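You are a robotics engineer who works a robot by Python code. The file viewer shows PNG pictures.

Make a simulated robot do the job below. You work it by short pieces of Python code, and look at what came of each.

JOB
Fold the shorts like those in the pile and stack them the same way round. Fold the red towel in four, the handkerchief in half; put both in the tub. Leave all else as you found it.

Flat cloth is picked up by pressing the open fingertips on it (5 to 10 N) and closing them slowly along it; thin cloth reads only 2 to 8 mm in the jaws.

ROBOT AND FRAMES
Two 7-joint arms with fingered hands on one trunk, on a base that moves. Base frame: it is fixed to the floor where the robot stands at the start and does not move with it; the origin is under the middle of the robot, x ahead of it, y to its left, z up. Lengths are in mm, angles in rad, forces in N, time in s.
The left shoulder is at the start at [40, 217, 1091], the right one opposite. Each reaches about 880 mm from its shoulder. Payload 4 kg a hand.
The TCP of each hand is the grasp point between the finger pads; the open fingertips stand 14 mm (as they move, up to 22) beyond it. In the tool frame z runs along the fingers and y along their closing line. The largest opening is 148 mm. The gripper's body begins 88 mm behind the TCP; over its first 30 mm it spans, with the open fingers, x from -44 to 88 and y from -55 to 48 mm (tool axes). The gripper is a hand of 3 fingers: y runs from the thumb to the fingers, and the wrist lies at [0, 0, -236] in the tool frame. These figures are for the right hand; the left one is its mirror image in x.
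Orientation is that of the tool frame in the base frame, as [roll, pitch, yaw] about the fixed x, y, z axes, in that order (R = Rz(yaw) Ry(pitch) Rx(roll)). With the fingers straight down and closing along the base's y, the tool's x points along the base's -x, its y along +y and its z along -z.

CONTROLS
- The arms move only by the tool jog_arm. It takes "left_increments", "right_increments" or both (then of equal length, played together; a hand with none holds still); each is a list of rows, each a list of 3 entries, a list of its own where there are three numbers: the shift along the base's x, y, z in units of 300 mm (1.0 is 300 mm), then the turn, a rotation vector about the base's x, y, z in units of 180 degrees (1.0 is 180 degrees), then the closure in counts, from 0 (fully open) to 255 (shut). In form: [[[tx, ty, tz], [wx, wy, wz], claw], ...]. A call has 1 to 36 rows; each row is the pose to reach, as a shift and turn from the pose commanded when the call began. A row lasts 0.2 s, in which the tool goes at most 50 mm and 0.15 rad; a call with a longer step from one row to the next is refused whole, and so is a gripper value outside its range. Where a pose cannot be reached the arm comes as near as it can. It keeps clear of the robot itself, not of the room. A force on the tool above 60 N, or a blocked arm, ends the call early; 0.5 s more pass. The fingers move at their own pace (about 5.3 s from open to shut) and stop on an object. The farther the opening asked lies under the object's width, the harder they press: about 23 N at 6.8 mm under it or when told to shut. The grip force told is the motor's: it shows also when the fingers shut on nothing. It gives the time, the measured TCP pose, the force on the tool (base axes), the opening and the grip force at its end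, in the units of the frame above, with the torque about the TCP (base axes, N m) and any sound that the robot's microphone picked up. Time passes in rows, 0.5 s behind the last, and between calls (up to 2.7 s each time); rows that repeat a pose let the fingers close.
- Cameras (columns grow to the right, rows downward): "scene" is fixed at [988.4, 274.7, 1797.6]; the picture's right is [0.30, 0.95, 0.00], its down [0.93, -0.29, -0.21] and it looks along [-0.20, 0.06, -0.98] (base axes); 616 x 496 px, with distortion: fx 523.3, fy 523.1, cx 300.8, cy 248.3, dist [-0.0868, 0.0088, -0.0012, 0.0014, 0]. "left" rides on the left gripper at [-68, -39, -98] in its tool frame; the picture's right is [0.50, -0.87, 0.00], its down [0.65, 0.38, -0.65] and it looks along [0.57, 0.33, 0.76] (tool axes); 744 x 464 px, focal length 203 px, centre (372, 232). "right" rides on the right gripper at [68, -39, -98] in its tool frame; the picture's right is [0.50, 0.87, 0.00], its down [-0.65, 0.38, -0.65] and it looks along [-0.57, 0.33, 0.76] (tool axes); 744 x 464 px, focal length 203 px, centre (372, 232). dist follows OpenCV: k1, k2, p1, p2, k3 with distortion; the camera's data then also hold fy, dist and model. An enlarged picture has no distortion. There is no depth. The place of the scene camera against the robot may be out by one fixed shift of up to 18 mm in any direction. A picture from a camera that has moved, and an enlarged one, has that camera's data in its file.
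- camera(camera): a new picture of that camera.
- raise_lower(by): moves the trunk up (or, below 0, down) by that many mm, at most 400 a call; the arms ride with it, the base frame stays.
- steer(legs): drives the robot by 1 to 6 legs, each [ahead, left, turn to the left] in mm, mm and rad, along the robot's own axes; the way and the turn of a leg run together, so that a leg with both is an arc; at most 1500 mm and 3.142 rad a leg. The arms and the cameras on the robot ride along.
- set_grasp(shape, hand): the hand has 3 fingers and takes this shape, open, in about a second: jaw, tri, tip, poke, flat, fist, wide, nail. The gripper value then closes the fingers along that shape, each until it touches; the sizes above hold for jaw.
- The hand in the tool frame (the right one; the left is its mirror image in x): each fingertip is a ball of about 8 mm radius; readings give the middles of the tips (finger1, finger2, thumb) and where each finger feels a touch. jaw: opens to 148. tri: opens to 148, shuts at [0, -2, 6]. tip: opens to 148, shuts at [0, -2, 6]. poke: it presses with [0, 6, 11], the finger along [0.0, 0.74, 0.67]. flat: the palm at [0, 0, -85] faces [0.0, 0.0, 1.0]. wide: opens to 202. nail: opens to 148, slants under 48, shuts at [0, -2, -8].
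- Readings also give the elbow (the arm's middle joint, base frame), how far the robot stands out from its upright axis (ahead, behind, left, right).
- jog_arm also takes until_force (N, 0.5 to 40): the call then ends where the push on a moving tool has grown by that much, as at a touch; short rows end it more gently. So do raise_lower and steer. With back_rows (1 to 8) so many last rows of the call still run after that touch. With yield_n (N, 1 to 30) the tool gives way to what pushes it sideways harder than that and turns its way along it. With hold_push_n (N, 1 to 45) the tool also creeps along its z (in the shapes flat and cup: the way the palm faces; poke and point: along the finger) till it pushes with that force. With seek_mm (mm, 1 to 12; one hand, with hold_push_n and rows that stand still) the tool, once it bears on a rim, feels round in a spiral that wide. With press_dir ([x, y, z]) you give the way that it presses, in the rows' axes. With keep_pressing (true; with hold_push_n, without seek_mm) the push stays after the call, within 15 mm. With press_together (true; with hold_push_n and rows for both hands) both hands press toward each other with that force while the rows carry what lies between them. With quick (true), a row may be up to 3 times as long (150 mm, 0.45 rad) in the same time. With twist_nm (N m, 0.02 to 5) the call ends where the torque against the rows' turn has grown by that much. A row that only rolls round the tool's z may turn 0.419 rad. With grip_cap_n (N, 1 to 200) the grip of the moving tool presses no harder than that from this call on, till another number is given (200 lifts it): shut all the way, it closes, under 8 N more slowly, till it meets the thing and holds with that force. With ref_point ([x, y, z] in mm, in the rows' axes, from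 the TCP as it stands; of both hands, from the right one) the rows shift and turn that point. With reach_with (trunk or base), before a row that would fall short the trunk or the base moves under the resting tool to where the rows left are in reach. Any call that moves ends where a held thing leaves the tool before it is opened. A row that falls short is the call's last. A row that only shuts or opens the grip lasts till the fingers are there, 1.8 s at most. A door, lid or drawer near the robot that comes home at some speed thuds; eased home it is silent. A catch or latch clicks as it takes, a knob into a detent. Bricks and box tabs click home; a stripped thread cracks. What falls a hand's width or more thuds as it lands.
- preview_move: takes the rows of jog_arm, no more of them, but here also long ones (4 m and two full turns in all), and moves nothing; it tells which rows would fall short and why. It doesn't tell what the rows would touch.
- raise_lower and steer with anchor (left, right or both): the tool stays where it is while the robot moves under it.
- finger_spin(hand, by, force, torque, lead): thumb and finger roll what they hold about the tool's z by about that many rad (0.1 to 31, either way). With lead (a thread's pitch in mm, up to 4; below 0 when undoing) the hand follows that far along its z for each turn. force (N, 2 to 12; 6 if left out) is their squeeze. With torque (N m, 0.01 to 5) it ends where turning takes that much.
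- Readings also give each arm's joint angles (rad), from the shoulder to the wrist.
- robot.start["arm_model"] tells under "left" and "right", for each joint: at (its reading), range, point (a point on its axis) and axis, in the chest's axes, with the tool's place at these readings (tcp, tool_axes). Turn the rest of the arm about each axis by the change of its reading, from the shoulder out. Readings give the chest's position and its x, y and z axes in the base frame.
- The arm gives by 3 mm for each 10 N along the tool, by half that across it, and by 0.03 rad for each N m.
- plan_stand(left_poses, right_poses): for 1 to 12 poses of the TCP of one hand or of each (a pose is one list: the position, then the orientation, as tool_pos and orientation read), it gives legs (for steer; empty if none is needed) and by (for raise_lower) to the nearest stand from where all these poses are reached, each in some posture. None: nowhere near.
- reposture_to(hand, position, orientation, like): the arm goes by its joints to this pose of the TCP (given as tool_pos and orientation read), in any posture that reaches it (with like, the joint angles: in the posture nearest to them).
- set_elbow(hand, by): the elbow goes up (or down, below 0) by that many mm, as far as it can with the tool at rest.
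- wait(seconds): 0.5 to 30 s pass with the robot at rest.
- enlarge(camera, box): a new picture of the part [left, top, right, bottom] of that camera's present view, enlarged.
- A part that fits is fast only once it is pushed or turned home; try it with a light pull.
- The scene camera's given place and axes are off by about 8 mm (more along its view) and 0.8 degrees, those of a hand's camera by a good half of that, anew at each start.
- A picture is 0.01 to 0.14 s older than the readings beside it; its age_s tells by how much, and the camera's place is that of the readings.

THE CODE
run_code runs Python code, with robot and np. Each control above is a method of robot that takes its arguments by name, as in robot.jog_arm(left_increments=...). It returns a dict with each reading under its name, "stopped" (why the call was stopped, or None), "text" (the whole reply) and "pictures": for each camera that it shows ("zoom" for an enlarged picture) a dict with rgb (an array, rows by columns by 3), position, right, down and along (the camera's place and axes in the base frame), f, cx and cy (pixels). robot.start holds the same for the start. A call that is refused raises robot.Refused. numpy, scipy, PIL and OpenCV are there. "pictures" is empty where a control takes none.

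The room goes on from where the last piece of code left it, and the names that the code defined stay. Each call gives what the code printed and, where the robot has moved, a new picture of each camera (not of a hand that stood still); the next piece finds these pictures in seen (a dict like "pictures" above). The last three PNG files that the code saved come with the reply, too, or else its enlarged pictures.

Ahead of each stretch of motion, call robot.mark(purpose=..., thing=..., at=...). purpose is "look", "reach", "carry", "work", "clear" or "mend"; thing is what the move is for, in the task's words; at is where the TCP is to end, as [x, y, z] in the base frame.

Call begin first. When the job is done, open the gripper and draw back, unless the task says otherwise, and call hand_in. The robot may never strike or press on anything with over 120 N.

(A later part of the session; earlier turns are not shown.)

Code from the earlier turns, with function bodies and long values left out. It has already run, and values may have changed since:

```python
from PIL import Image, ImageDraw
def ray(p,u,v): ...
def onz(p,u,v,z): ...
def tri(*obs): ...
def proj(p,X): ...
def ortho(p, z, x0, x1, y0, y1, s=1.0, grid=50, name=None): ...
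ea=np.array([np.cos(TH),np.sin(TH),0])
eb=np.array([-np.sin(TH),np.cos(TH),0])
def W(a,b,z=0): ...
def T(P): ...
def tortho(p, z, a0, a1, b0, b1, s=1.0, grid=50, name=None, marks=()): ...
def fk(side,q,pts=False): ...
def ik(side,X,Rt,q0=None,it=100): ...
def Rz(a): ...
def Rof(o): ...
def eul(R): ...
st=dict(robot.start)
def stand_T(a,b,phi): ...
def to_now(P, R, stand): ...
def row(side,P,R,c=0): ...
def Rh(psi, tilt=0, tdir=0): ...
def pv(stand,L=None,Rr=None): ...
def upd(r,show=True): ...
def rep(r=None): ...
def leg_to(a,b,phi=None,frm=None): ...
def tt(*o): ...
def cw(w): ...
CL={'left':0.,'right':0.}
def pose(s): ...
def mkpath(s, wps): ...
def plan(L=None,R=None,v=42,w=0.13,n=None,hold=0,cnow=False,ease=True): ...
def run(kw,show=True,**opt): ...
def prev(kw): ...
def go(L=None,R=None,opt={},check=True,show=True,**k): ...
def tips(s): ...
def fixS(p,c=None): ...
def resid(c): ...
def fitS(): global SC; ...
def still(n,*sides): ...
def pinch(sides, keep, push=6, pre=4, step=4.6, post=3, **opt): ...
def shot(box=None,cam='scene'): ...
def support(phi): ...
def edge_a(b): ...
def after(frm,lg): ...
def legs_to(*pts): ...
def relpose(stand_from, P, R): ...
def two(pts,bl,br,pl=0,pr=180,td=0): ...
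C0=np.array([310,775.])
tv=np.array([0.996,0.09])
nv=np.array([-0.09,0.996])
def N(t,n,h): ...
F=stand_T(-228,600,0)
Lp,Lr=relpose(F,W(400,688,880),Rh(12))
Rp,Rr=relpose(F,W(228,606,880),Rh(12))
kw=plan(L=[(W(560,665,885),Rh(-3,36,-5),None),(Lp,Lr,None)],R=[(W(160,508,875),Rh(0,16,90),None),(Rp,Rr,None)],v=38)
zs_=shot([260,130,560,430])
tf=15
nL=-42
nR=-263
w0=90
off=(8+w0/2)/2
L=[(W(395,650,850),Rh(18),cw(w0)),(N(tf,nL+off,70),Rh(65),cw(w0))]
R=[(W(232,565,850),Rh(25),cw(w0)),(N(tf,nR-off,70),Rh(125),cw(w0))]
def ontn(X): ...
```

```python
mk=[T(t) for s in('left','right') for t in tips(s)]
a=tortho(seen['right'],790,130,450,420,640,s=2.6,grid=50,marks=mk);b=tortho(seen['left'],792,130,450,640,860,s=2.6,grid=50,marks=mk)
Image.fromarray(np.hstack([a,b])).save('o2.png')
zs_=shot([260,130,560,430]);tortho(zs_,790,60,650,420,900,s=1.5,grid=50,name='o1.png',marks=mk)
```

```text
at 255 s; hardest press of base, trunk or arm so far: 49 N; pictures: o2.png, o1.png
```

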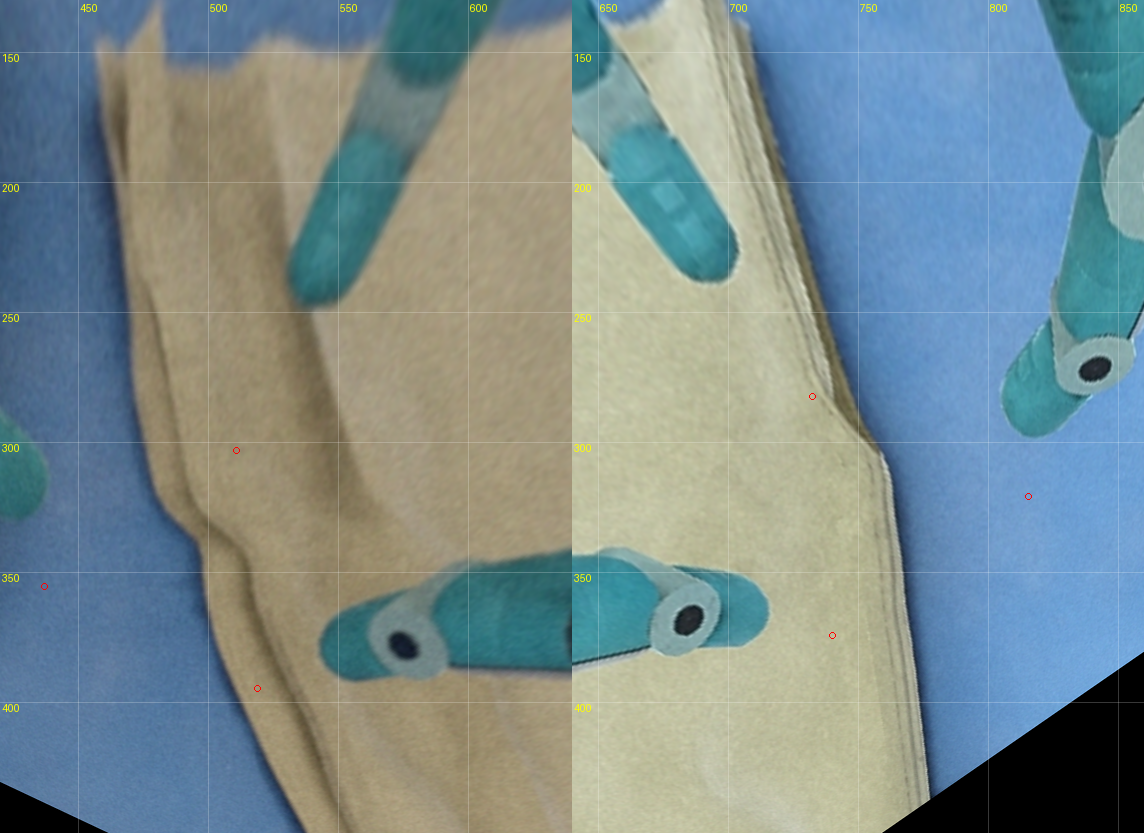

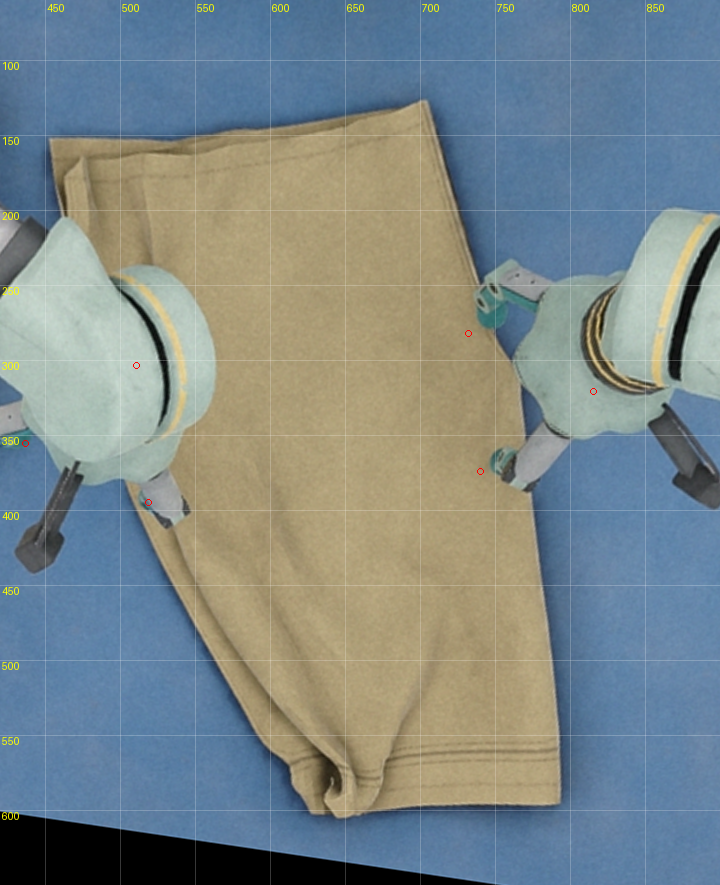

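```python
def pinch2(shifts,push=8,pre=7,step=4.6,post=3,**opt):
    kw={};n=int(np.ceil(max(st[s+'_grip_width'] for s in shifts)/step))
    for s,d in shifts.items():
        rows=[[[0,0,0],[0,0,0],int(CL[s])]]*pre
        for i in range(1,n+1):
            f=i/n;rows.append([[float(x) for x in np.array(d)*f/300],[0,0,0],int(round(CL[s]+(255-CL[s])*f))])
        kw[s+'_increments']=rows+[rows[-1]]*post
    return run(kw,hold_push_n=push,**opt)
nL=-49;nR=-258
r=go(L=[(N(tf,nL+off,22),Rh(65),None)],R=[(N(tf+1,nR-off,22),Rh(130),None)],v=14,check=False,show=False)
nW=nv[0]*ea+nv[1]*eb
robot.mark(purpose='work',thing='shorts',at=list(N(tf,nR,10)))
r=pinch2({'left':-22*nW,'right':24*nW},push=9,pre=7)
print(st['left_fingertips'],st['right_fingertips'])
a=shot([250,110,490,260],'right');b=shot([250,110,490,260],'left')
```

```text
t 262.6 stopped None | base a,b,phi [-233.3  603.5    0.2] chest z 1083.6
  left T [329.4 733.4 794.6] F [0.4, 3.9, 9.5] w 22.9 g 23.1 q [ 1.51  0.44 -1.64  1.44 -2.17  1.77  0.02]
  right T [349.3 516.6 793.6] F [-0.7, -2.8, 8.4] w 22.6 g 23.1 q [ 1.64  0.28 -1.9   1.28 -1.87  1.54 -0.18]
  > left_mean force: [0.72, 3.58, 9.5]
  > right_mean force: [-0.86, -2.69, 8.87]
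  > left joints allow a turn about the tool's z of: [3.142, -3.316]
  > right joints allow a turn about the tool's z of: [3.316, -2.793]
  > hardest press of base, trunk or arm so far: 49 N
  > stops so far: 2
[[-9.0, 6.6, 2.4], [8.9, 6.0, 1.2], [0.6, -11.1, 1.8]] [[5.7, 1.0, 3.1], [-4.1, -0.6, 1.8], [0.3, -19.6, 2.1]]
at 263 s; hardest press of base, trunk or arm so far: 49 N; pictures: scene, right, left, 290_zoom.png, 291_zoom.png
```

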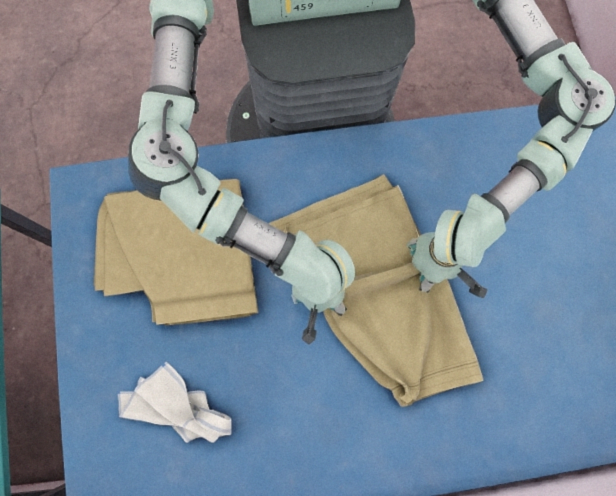

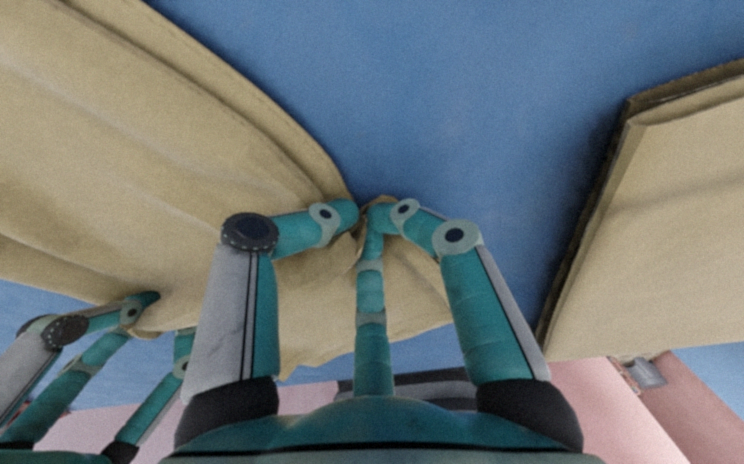

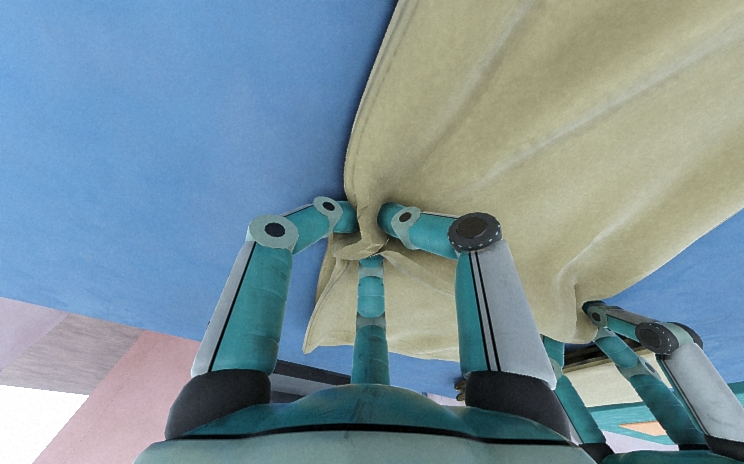

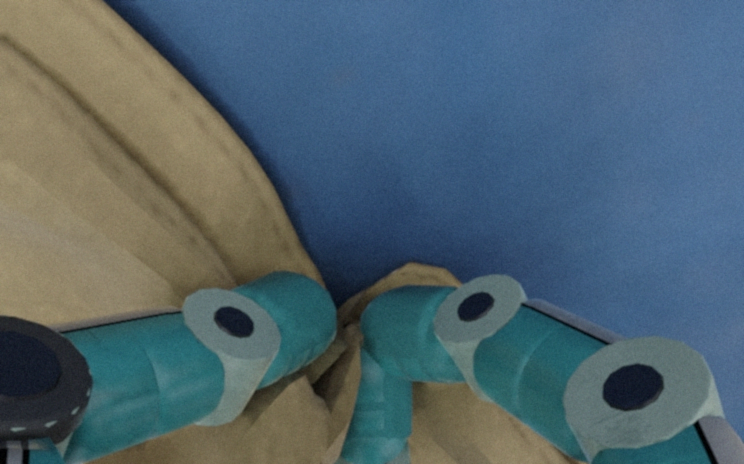

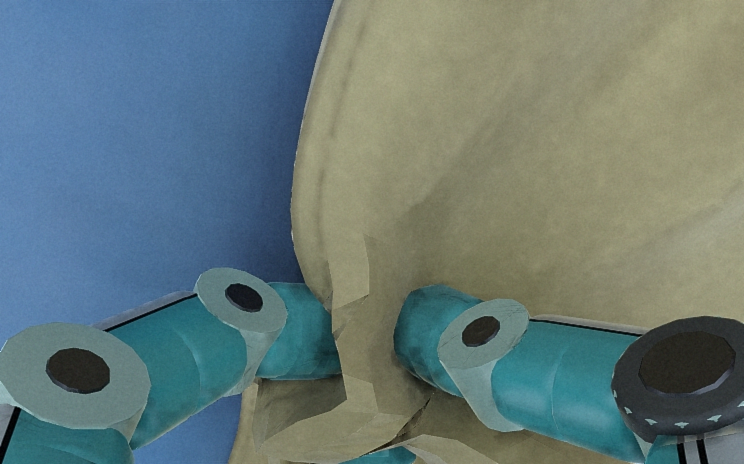

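```python
robot.mark(purpose='carry',thing='shorts',at=list(W(140,360,850)))
r=go(L=[(W(332,737,925),Rh(63),None)],R=[(W(345,513,925),Rh(128),None)],v=16,check=False)
print(st['left_fingertips'],st['right_fingertips'])
a=shot([220,40,520,280],'right');b=shot([260,130,560,430])
```

```text
t 265.1 stopped None | base a,b,phi [-233.3  603.5    0.2] chest z 1083.5
  left T [331.8 735.8 920.1] F [-0.3, -0.1, -1.8] w 21.3 g 23.3 q [ 1.76  0.44 -1.65  1.41 -2.05  1.96 -0.15]
  right T [345.1 513.7 920.5] F [0.2, 0.2, -0.1] w 17.9 g 23.0 q [ 1.87  0.3  -1.87  1.29 -1.77  1.75 -0.28]
  > left joints allow a turn about the tool's z of: [2.793, -3.491]
  > right joints allow a turn about the tool's z of: [3.665, -2.618]
  > hardest press of base, trunk or arm so far: 49 N
  > stops so far: 2
[[-8.4, 4.4, 2.0], [8.9, 6.0, 1.2], [0.6, -11.1, 1.8]] [[6.2, -2.6, 4.2], [-3.9, -1.9, 1.8], [-0.3, -19.3, 3.1]]
at 265 s; hardest press of base, trunk or arm so far: 49 N; pictures: scene, right, left, 294_zoom.png, 295_zoom.png
```

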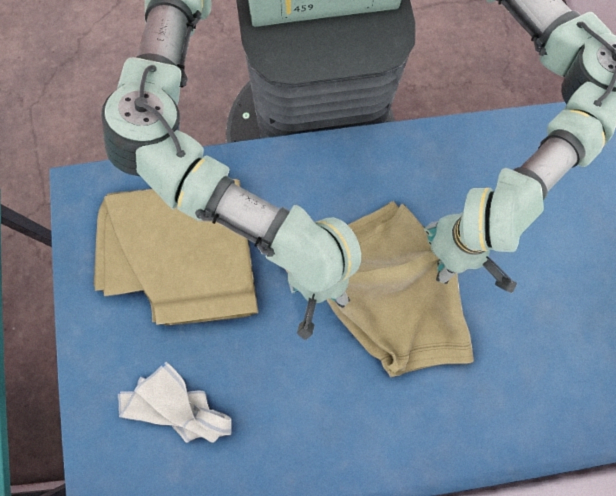

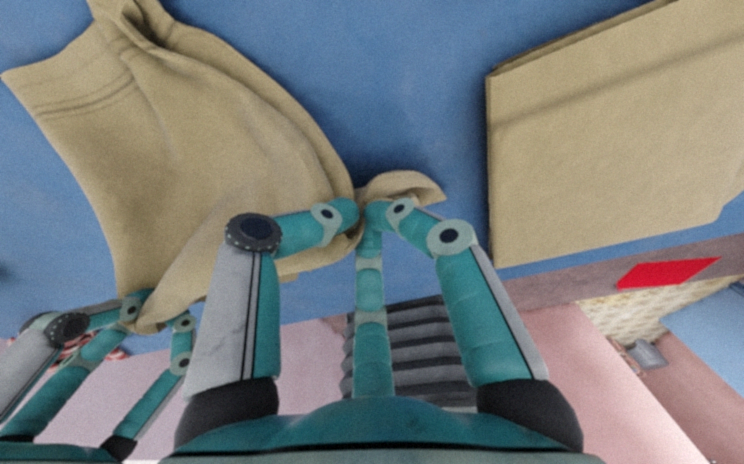

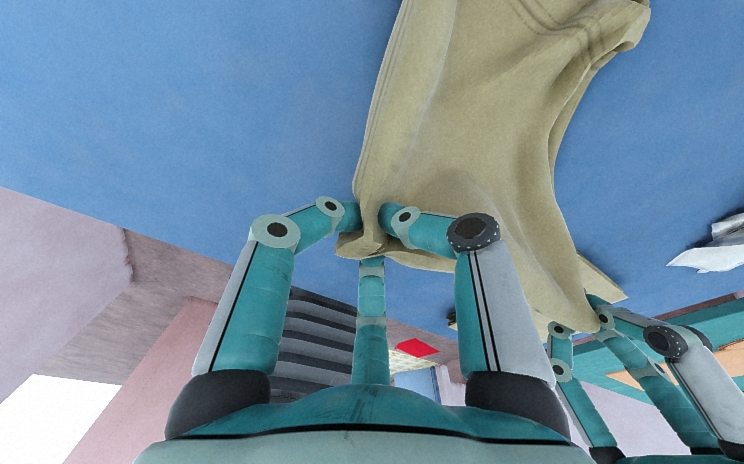

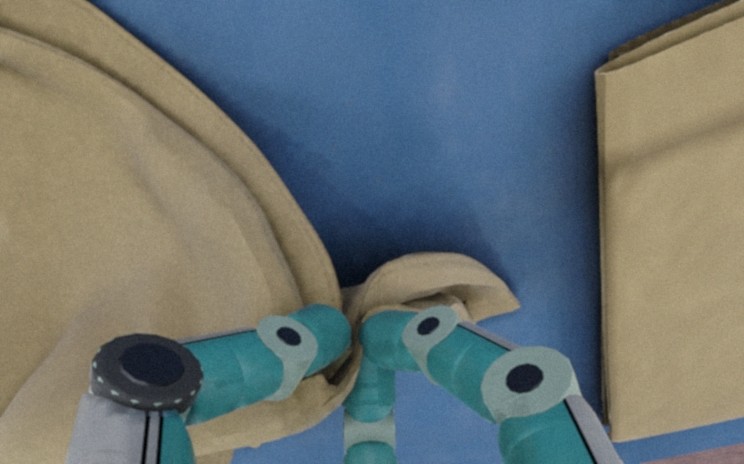

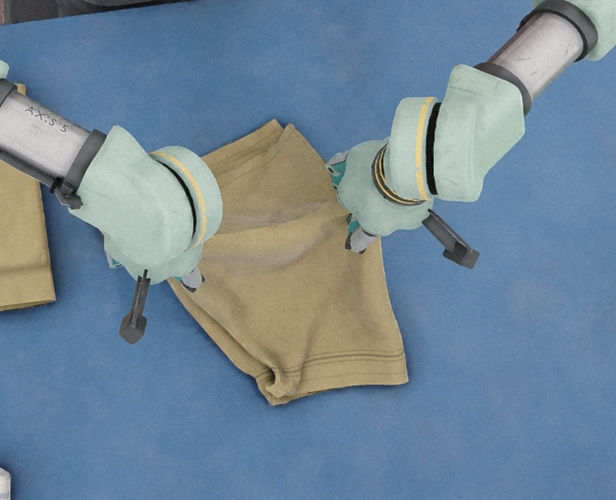

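```python
r=go(L=[(W(338,740,1090),Rh(60),None)],R=[(W(337,509,1090),Rh(125),None)],v=16)
print(st['left_fingertips'],st['right_fingertips'])
a=shot([100,0,520,280],'right');b=shot([260,130,560,430])
```

```text
preview 13 rows: every row is in reach
t 268.6 stopped None | base a,b,phi [-233.3  603.5    0.2] chest z 1083.5
  left T [ 337.8  740.2 1090.1] F [0.1, -0.6, -2.1] w 21.3 g 23.4 q [ 2.1   0.32 -1.76  1.08 -1.92  2.24 -0.56]
  right T [ 337.2  509.1 1089.6] F [0.6, 0.4, -0.8] w 17.9 g 23.4 q [ 2.16  0.2  -1.93  1.03 -1.68  2.09 -0.57]
  > left joints allow a turn about the tool's z of: [2.443, -4.014]
  > right joints allow a turn about the tool's z of: [3.665, -2.443]
  > hardest press of base, trunk or arm so far: 49 N
  > stops so far: 2
[[-8.4, 4.4, 2.0], [8.9, 6.0, 1.2], [0.6, -11.1, 1.8]] [[6.2, -2.6, 4.2], [-3.9, -1.9, 1.8], [-0.3, -19.3, 3.1]]
at 269 s; hardest press of base, trunk or arm so far: 49 N; pictures: scene, right, left, 299_zoom.png, 300_zoom.png
```

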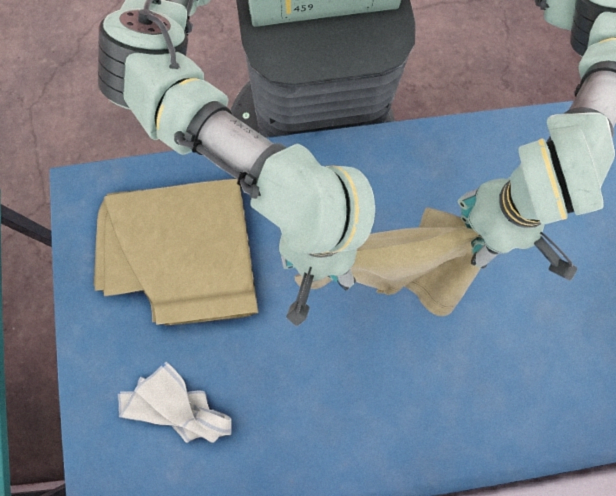

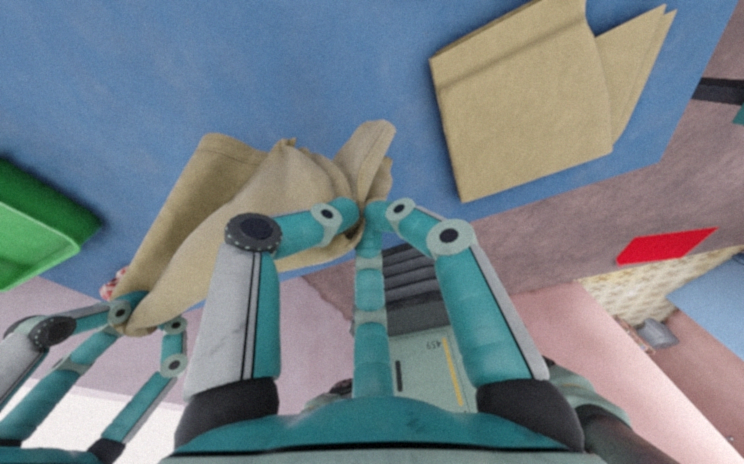

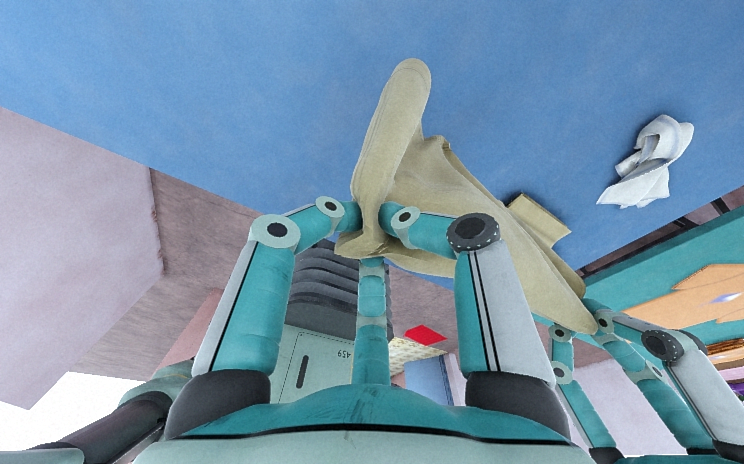

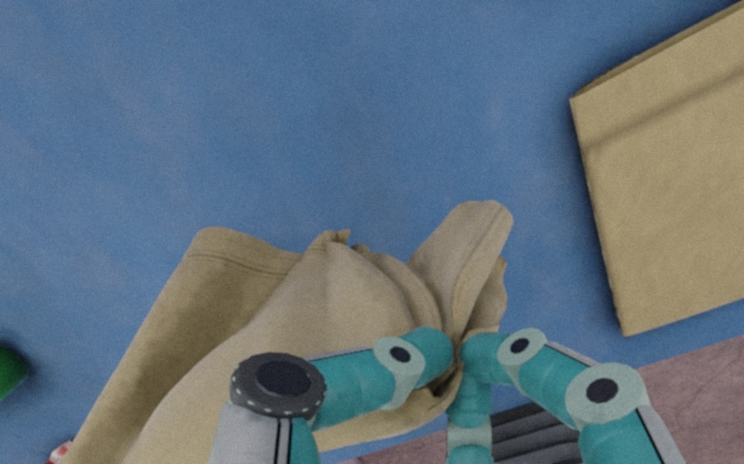

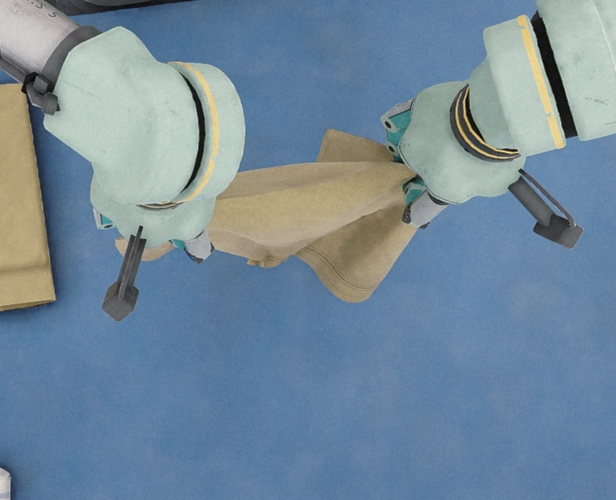

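```python
r=go(L=[(W(430,746,1112),Rh(60,30,0),None)],R=[(W(430,503,1112),Rh(122,30,0),None)],v=16,w=0.08)
lg=legs_to((-318,603.5-376,None))
r=upd(robot.steer(legs=lg))
b=shot([30,180,330,430])
```

```text
preview 9 rows: every row is in reach
t 273.4 stopped None | base a,b,phi [-233.3  603.5    0.2] chest z 1083.4
  left T [ 430.2  745.8 1111.6] F [-1.0, -1.9, -1.9] w 20.5 g 23.0 q [ 2.02  0.41 -1.58  1.27 -2.19  1.82 -0.23]
  right T [ 429.7  502.8 1112.3] F [0.8, 0.8, -0.5] w 17.7 g 23.1 q [ 2.14  0.3  -1.83  1.23 -1.93  1.62 -0.13]
  > left joints allow a turn about the tool's z of: [2.793, -3.491]
  > right joints allow a turn about the tool's z of: [3.491, -2.793]
  > hardest press of base, trunk or arm so far: 49 N
  > stops so far: 2
leg [ -85.75 -375.74    0.  ] clearance [ 57.  65.  73.  81.  89.  97. 105. 114. 122. 130.]
t 276.1 stopped None | base a,b,phi [-318.7  222.3    0.2] chest z 1083.4
  left T [ 343.8  371.6 1110.1] F [-0.5, -2.1, -1.7] w 20.3 g 22.9 q [ 2.02  0.41 -1.58  1.27 -2.19  1.82 -0.23]
  right T [ 343.7  128.5 1111.4] F [-0.4, 1.3, -1.0] w 17.7 g 23.0 q [ 2.14  0.3  -1.83  1.23 -1.93  1.62 -0.13]
  > hardest press of base, trunk or arm so far: 49 N
  > stops so far: 2
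at 276 s; hardest press of base, trunk or arm so far: 49 N; pictures: scene, right, left, 305_zoom.png
```

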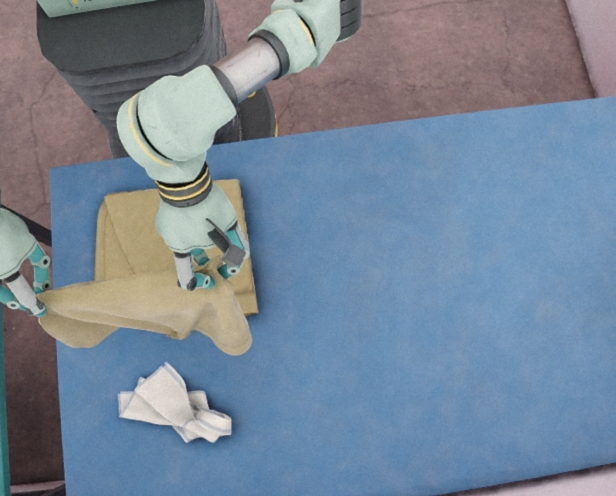

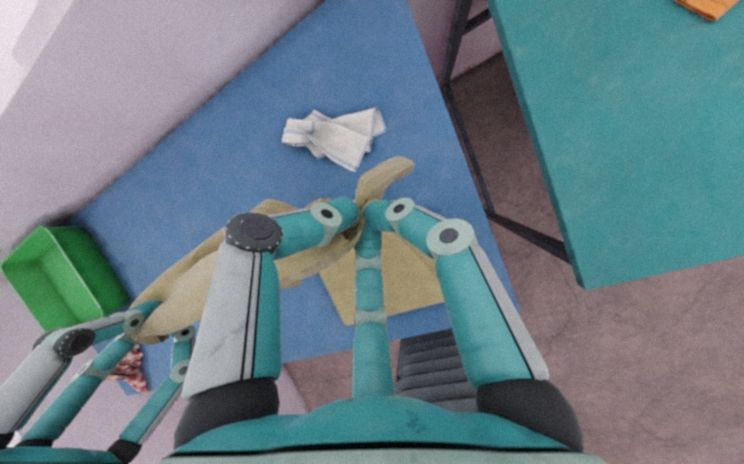

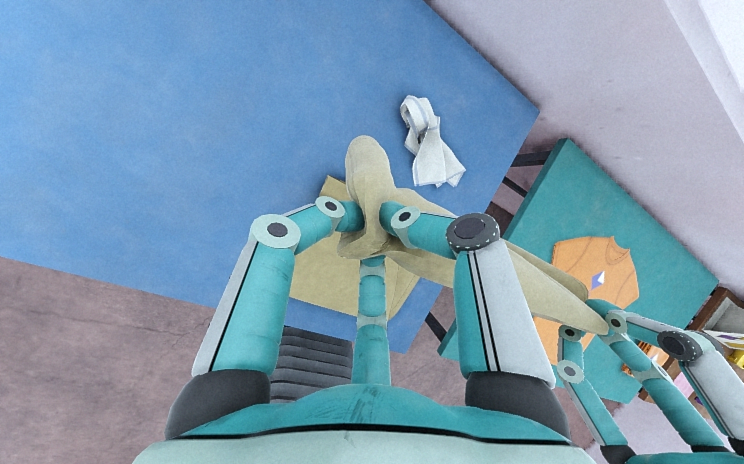

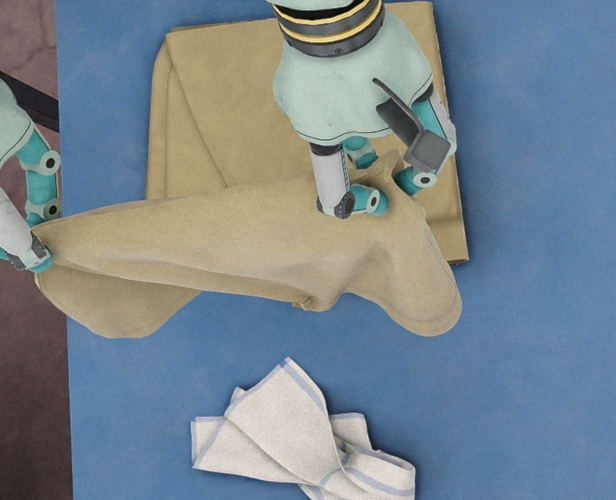

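```python
def two2(pts,bl,br):
    return dict(L=[(W(a,bl,z),Rh(60,t,0),None) for a,z,t in pts],R=[(W(a,br,z),Rh(122,t,0),None) for a,z,t in pts])
r=go(**two2([(382,1075,32),(365,1030,35),(290,972,38),(225,915,42)],368,124),v=16)
b=shot([30,180,330,430])
```

```text
preview 20 rows: every row is in reach
t 283.8 stopped None | base a,b,phi [-318.7  222.     0.2] chest z 1083.4
  left T [223.5 365.6 915.9] F [-1.4, -2.1, -1.4] w 20.3 g 23.2 q [ 1.72  0.66 -1.72  2.22 -2.8   1.76  0.56]
  right T [223.8 121.4 915. ] F [0.5, 1.0, -0.1] w 17.7 g 22.9 q [ 1.92  0.49 -1.98  2.18 -2.67  1.58  0.82]
  > left joints allow a turn about the tool's z of: [4.363, -2.443]
  > right joints allow a turn about the tool's z of: [2.443, -4.363]
  > hardest press of base, trunk or arm so far: 49 N
  > stops so far: 2
at 284 s; hardest press of base, trunk or arm so far: 49 N; pictures: scene, right, left, 309_zoom.png
```

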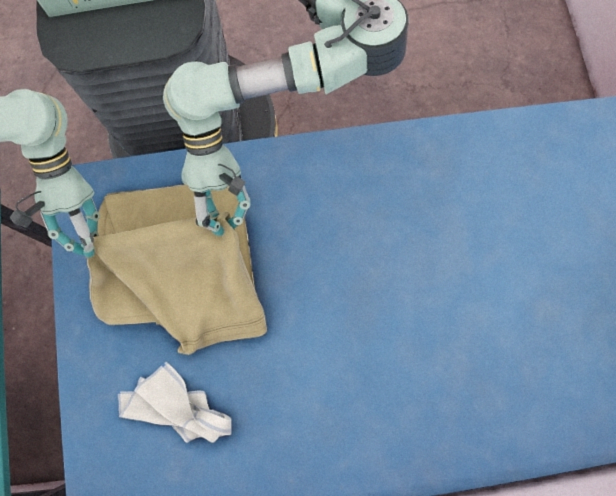

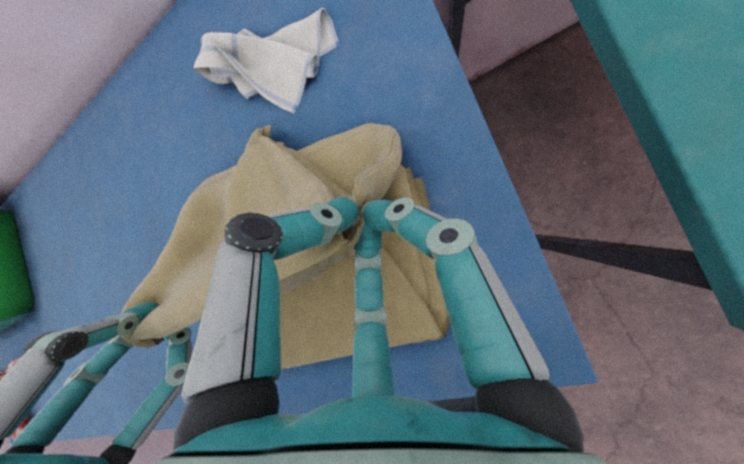

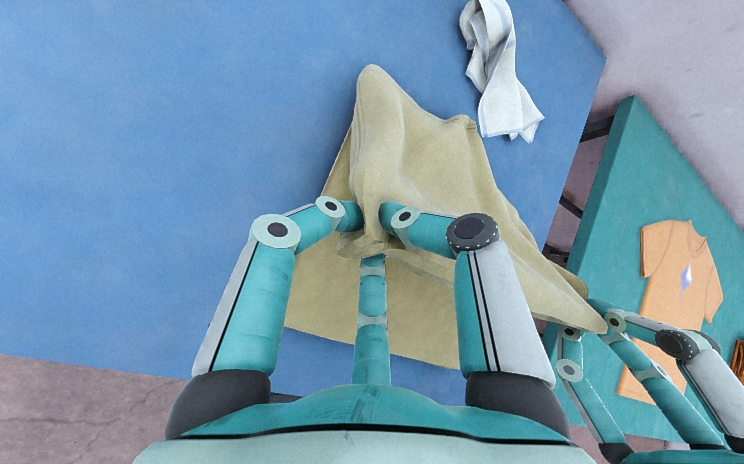

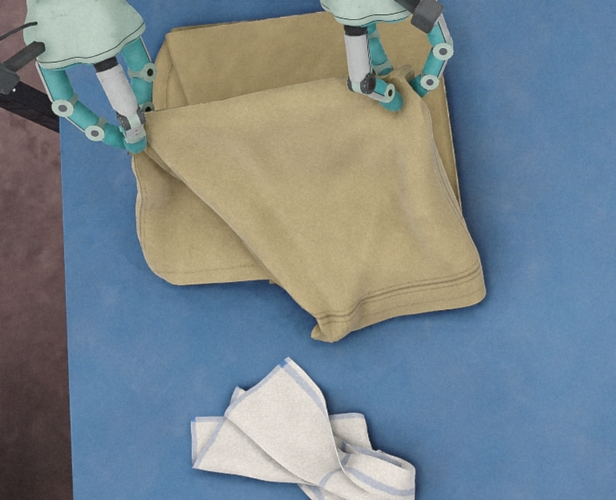

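```python
tortho(b,812,60,480,40,460,s=2,grid=50,name='o1.png')
kw=plan(**two2([(178,873,42),(140,842,42)],367,123),v=14)
if prev(kw): r=run(kw)
b=shot([30,130,330,380]);tortho(b,822,40,480,40,460,s=2,grid=50,name='o2.png',marks=[(106,395),(101,124),(372,399),(367,205),(298,107),(284,89)])
```

```text
preview 10 rows: left hand would fall short: row 8, 9, 10 (row 8: joint 3, 5 at its end (1 is at the shoulder); short by 15.0 mm and 0.017 rad; another posture of the arm reaches the last pose; with reach_with the robot looks for a place from which the rows are in reach)
at 284 s; hardest press of base, trunk or arm so far: 49 N; pictures: scene, o1.png, o2.png
```

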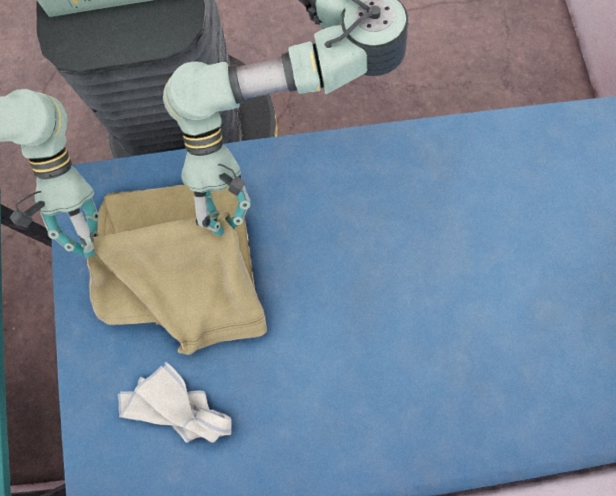

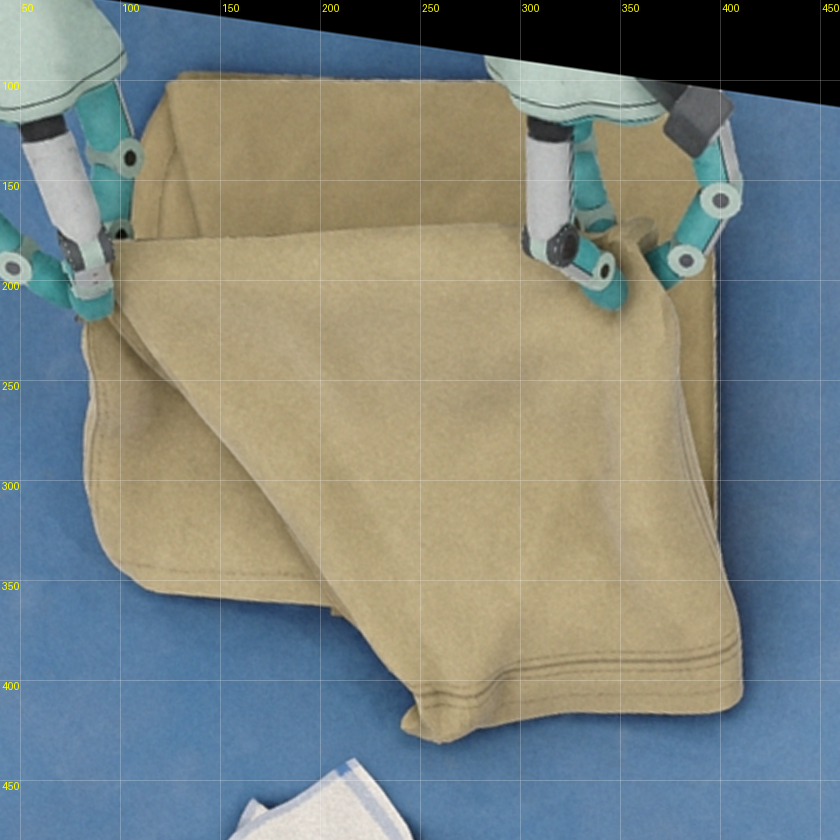

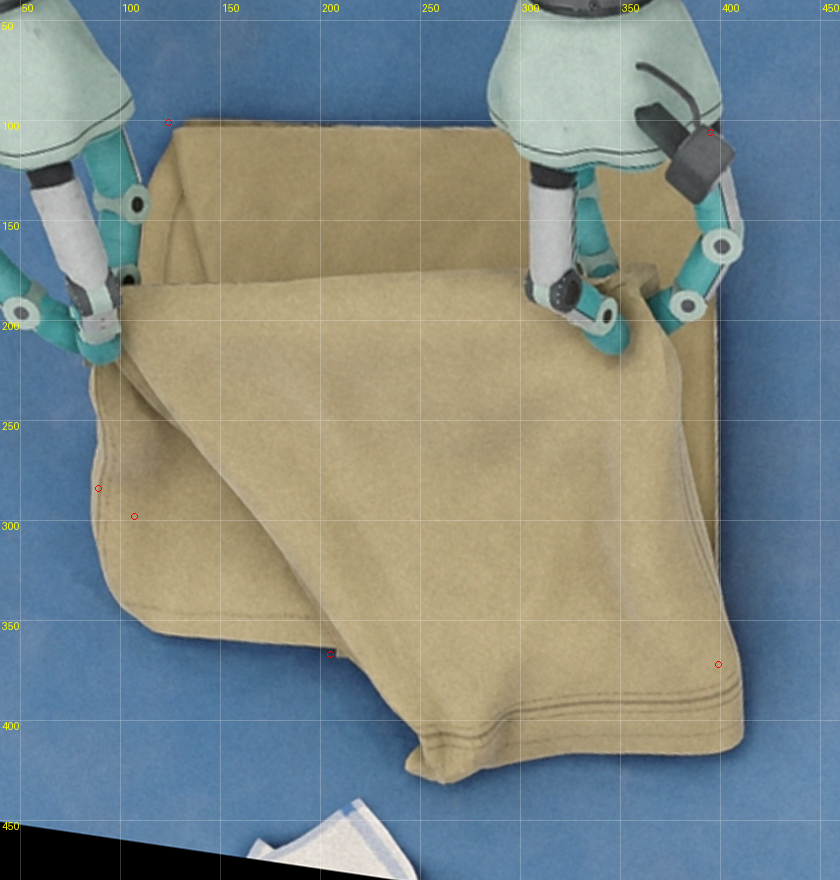

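```python
kw=plan(**two2([(178,873,36),(137,843,30)],364,121),v=14)
if prev(kw): r=run(kw)
b=shot([30,130,330,380]);tortho(b,825,40,480,40,460,s=2,grid=50,name='o2.png',marks=[(106,395),(101,124),(372,399),(367,205),(298,107),(284,89)])
```

```text
preview 10 rows: every row is in reach
t 286.4 stopped None | base a,b,phi [-318.7  222.     0.2] chest z 1084.5
  left T [137.3 363.4 843.7] F [1.0, -1.9, -0.1] w 19.5 g 22.3 q [ 1.61  0.65 -1.77  2.38 -2.79  1.86  0.67]
  right T [137.6 120.9 843.7] F [0.7, 0.7, 0.1] w 17.7 g 23.1 q [ 1.82  0.48 -2.01  2.34 -2.65  1.64  0.94]
  > left joints allow a turn about the tool's z of: [4.538, -2.443]
  > right joints allow a turn about the tool's z of: [2.443, -4.538]
  > hardest press of base, trunk or arm so far: 49 N
  > stops so far: 2
at 287 s; hardest press of base, trunk or arm so far: 49 N; pictures: scene, right, left, o2.png
```

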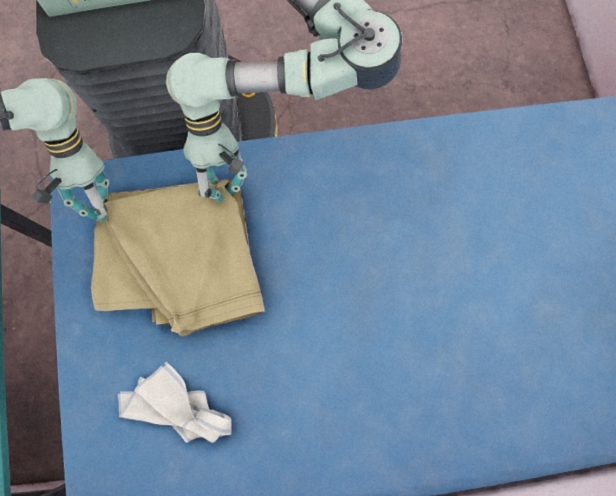

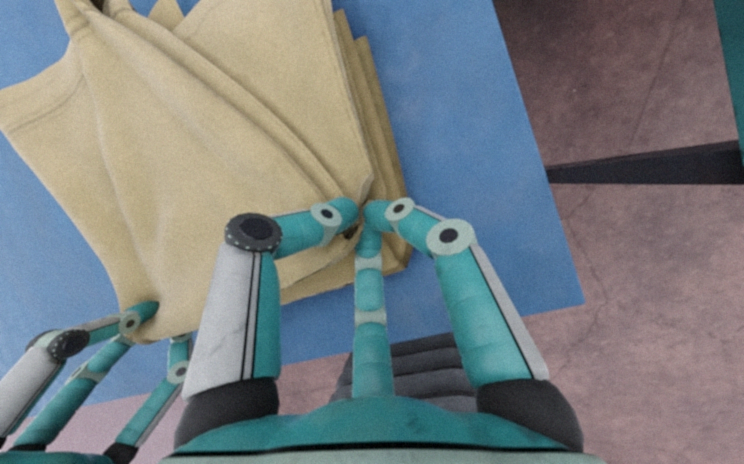

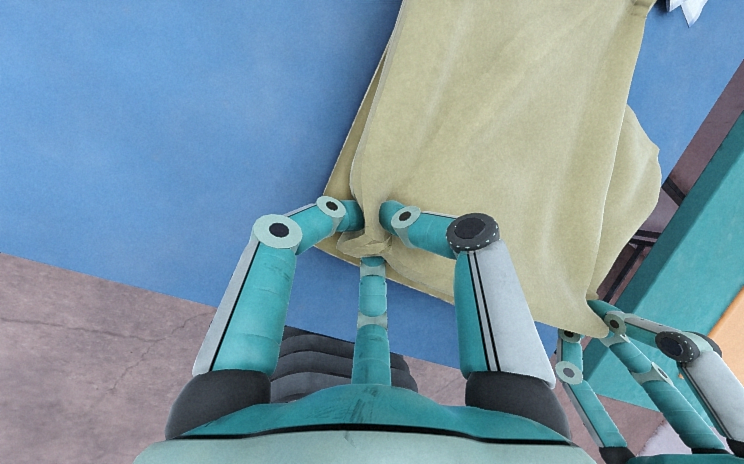

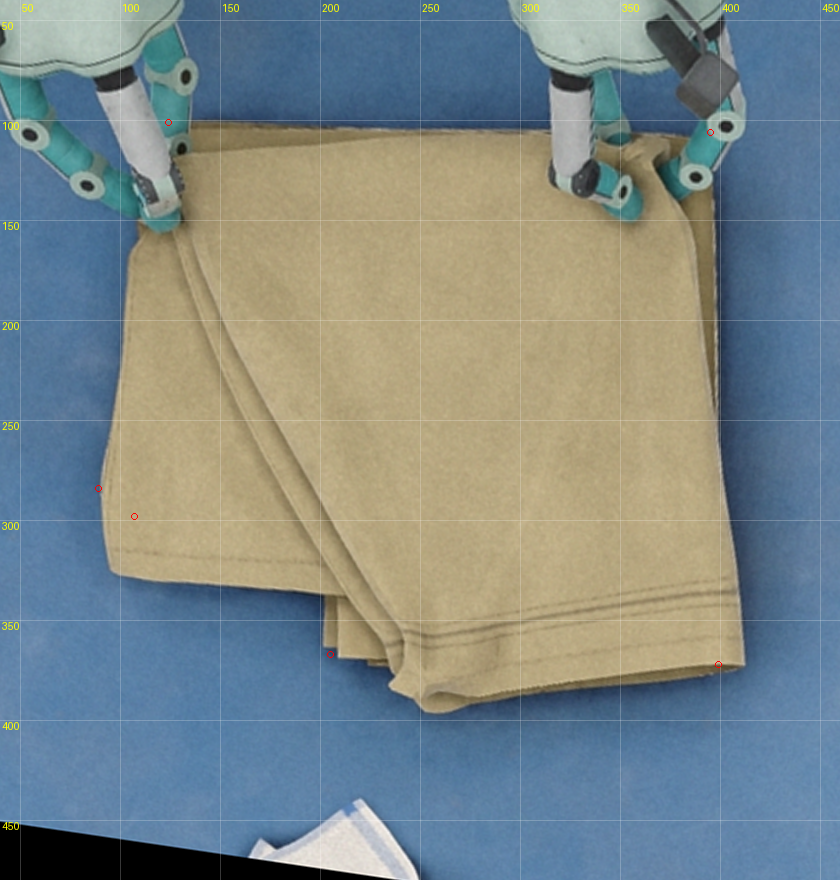

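```python
kw=plan(L=[(W(132,364,838),Rh(60,29,0),None)],R=[(W(120,122,838),Rh(122,29,0),None)],v=6)
if prev(kw): r=run(kw,show=False)
robot.mark(purpose='clear',thing='shorts',at=list(W(130,380,920)))
r=run(plan(L=[(W(130,366,846),None,cw(48))],R=[(W(118,118,846),None,cw(48))],n=7,cnow=True,ease=False),show=False)
r=go(L=[(W(120,372,885),Rh(60,24,0),None),(W(120,450,930),Rh(50,10,0),None)],R=[(W(108,112,885),Rh(122,24,0),None),(W(110,90,930),Rh(130,10,0),None)],v=25)
b=shot([60,150,300,370]);tortho(b,825,40,480,40,460,s=2,grid=50,name='o2.png',marks=[(106,395),(101,124),(372,399),(367,205),(298,107),(284,89)])
```

```text
preview 5 rows: every row is in reach
preview 7 rows: every row is in reach
t 292.9 stopped None | base a,b,phi [-318.7  222.     0.2] chest z 1083.4
  left T [121.3 449.8 929.8] F [-0.5, -0.4, -0.6] w 47.6 g 0.1 q [ 1.84  0.89 -1.64  2.16 -2.12  1.87 -0.04]
  right T [109.6  89.8 929.9] F [0.1, -0.3, 0.7] w 48.6 g 0.2 q [ 2.02  0.62 -1.85  2.17 -1.93  1.61  0.33]
  > left joints allow a turn about the tool's z of: [3.142, -3.665]
  > right joints allow a turn about the tool's z of: [3.316, -3.316]
  > hardest press of base, trunk or arm so far: 49 N
  > stops so far: 2
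at 293 s; hardest press of base, trunk or arm so far: 49 N; pictures: scene, right, left, o2.png
```

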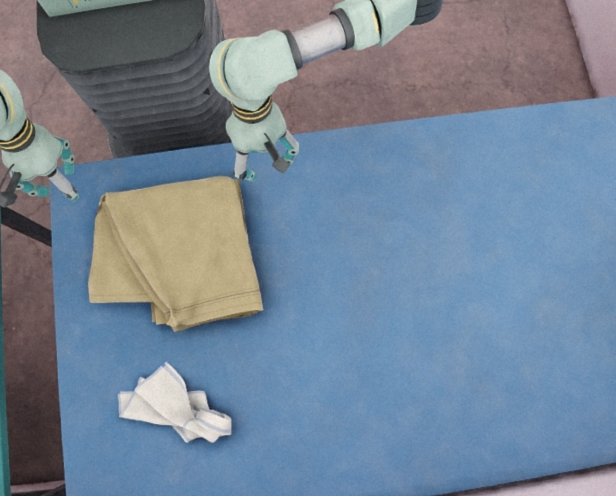

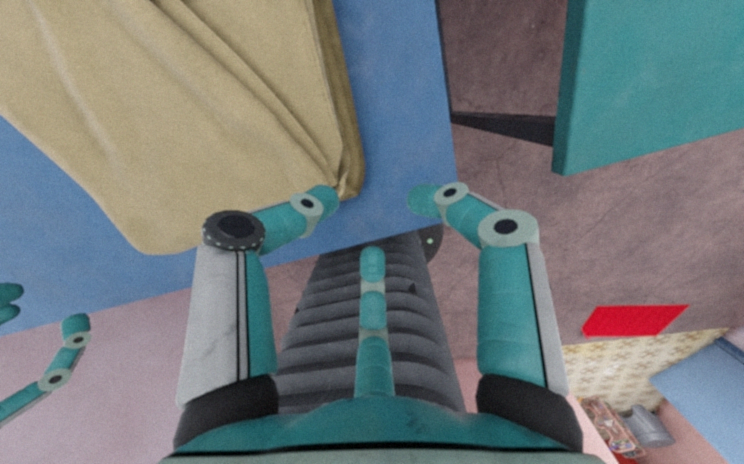

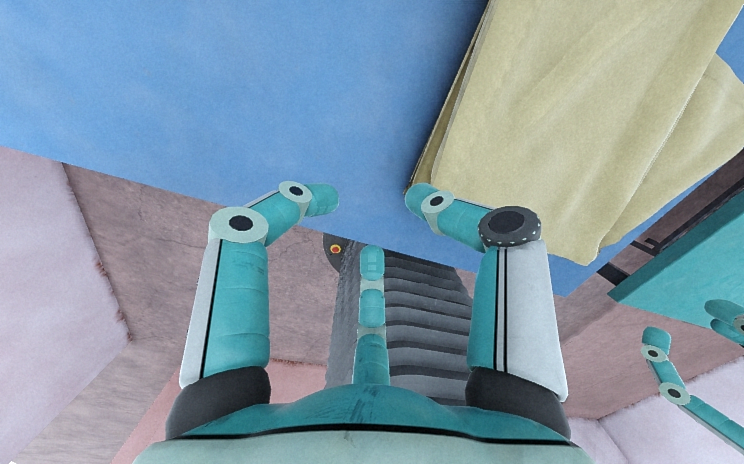

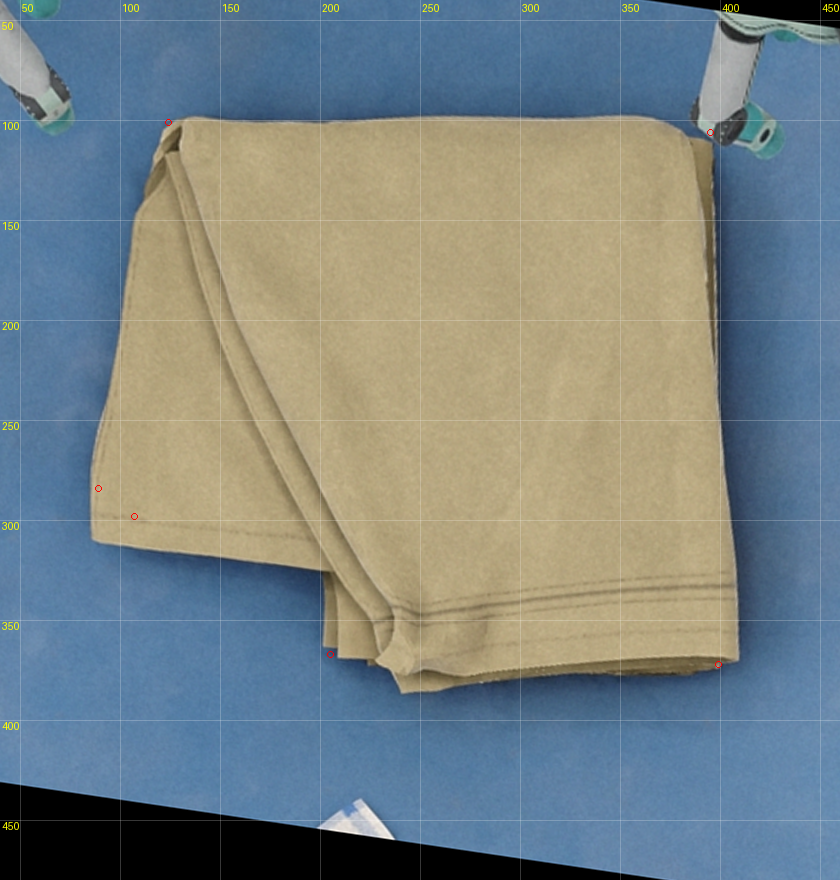

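```python
S_shorts=b
robot.mark(purpose='reach',thing='red towel',at=list(W(226,1335,800)))
lg=legs_to((-240,1105,0))
r=upd(robot.steer(legs=lg))
```

```text
leg [ 79.93 882.9   -0.  ] clearance [124. 117. 110. 104.  97.  90.  83.  77.  70.  63.]
t 297.5 stopped None | base a,b,phi [-235.4 1114.4   -0.4] chest z 1083.4
  left T [ 205.2 1337.8  929.7] F [0.2, 0.4, -0.4] w 47.6 g 0.2 q [ 1.84  0.88 -1.64  2.16 -2.12  1.87 -0.03]
  right T [190.9 977.6 930. ] F [0.1, -0.1, 0.8] w 48.6 g 0.0 q [ 2.02  0.62 -1.85  2.17 -1.93  1.61  0.33]
  > hardest press of base, trunk or arm so far: 49 N
  > stops so far: 2
at 298 s; hardest press of base, trunk or arm so far: 49 N; pictures: scene, right, left
```

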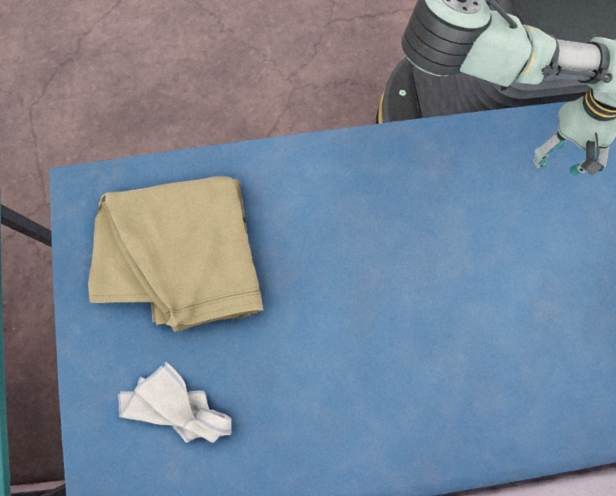

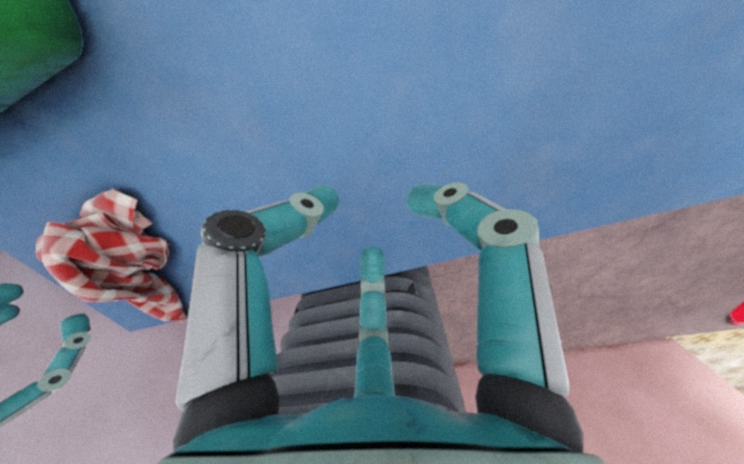

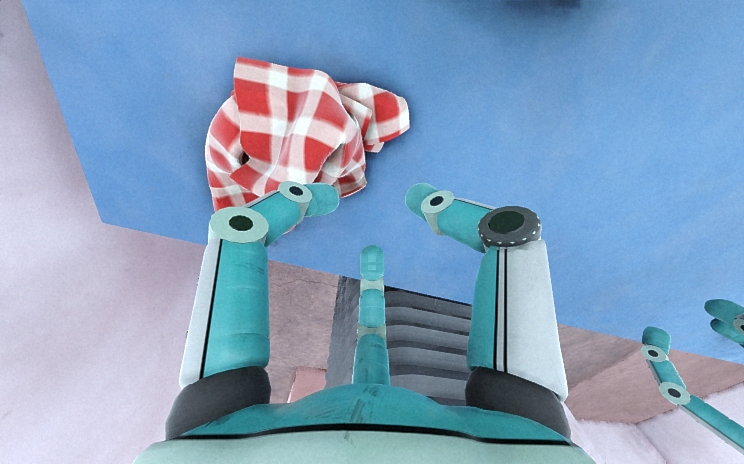

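```python
L5=seen['left'];R5=seen['right']
zl=shot([180,30,430,250],'left');zr_=shot([20,170,210,335],'right')
tortho(zl,800,80,400,1250,1600,s=2.4,grid=50,name='o1.png')
Image.fromarray(zl['rgb']).save('o2.png');Image.fromarray(zr_['rgb']).save('o3.png')
```

```text
at 298 s; hardest press of base, trunk or arm so far: 49 N; pictures: o1.png, o2.png, o3.png
```

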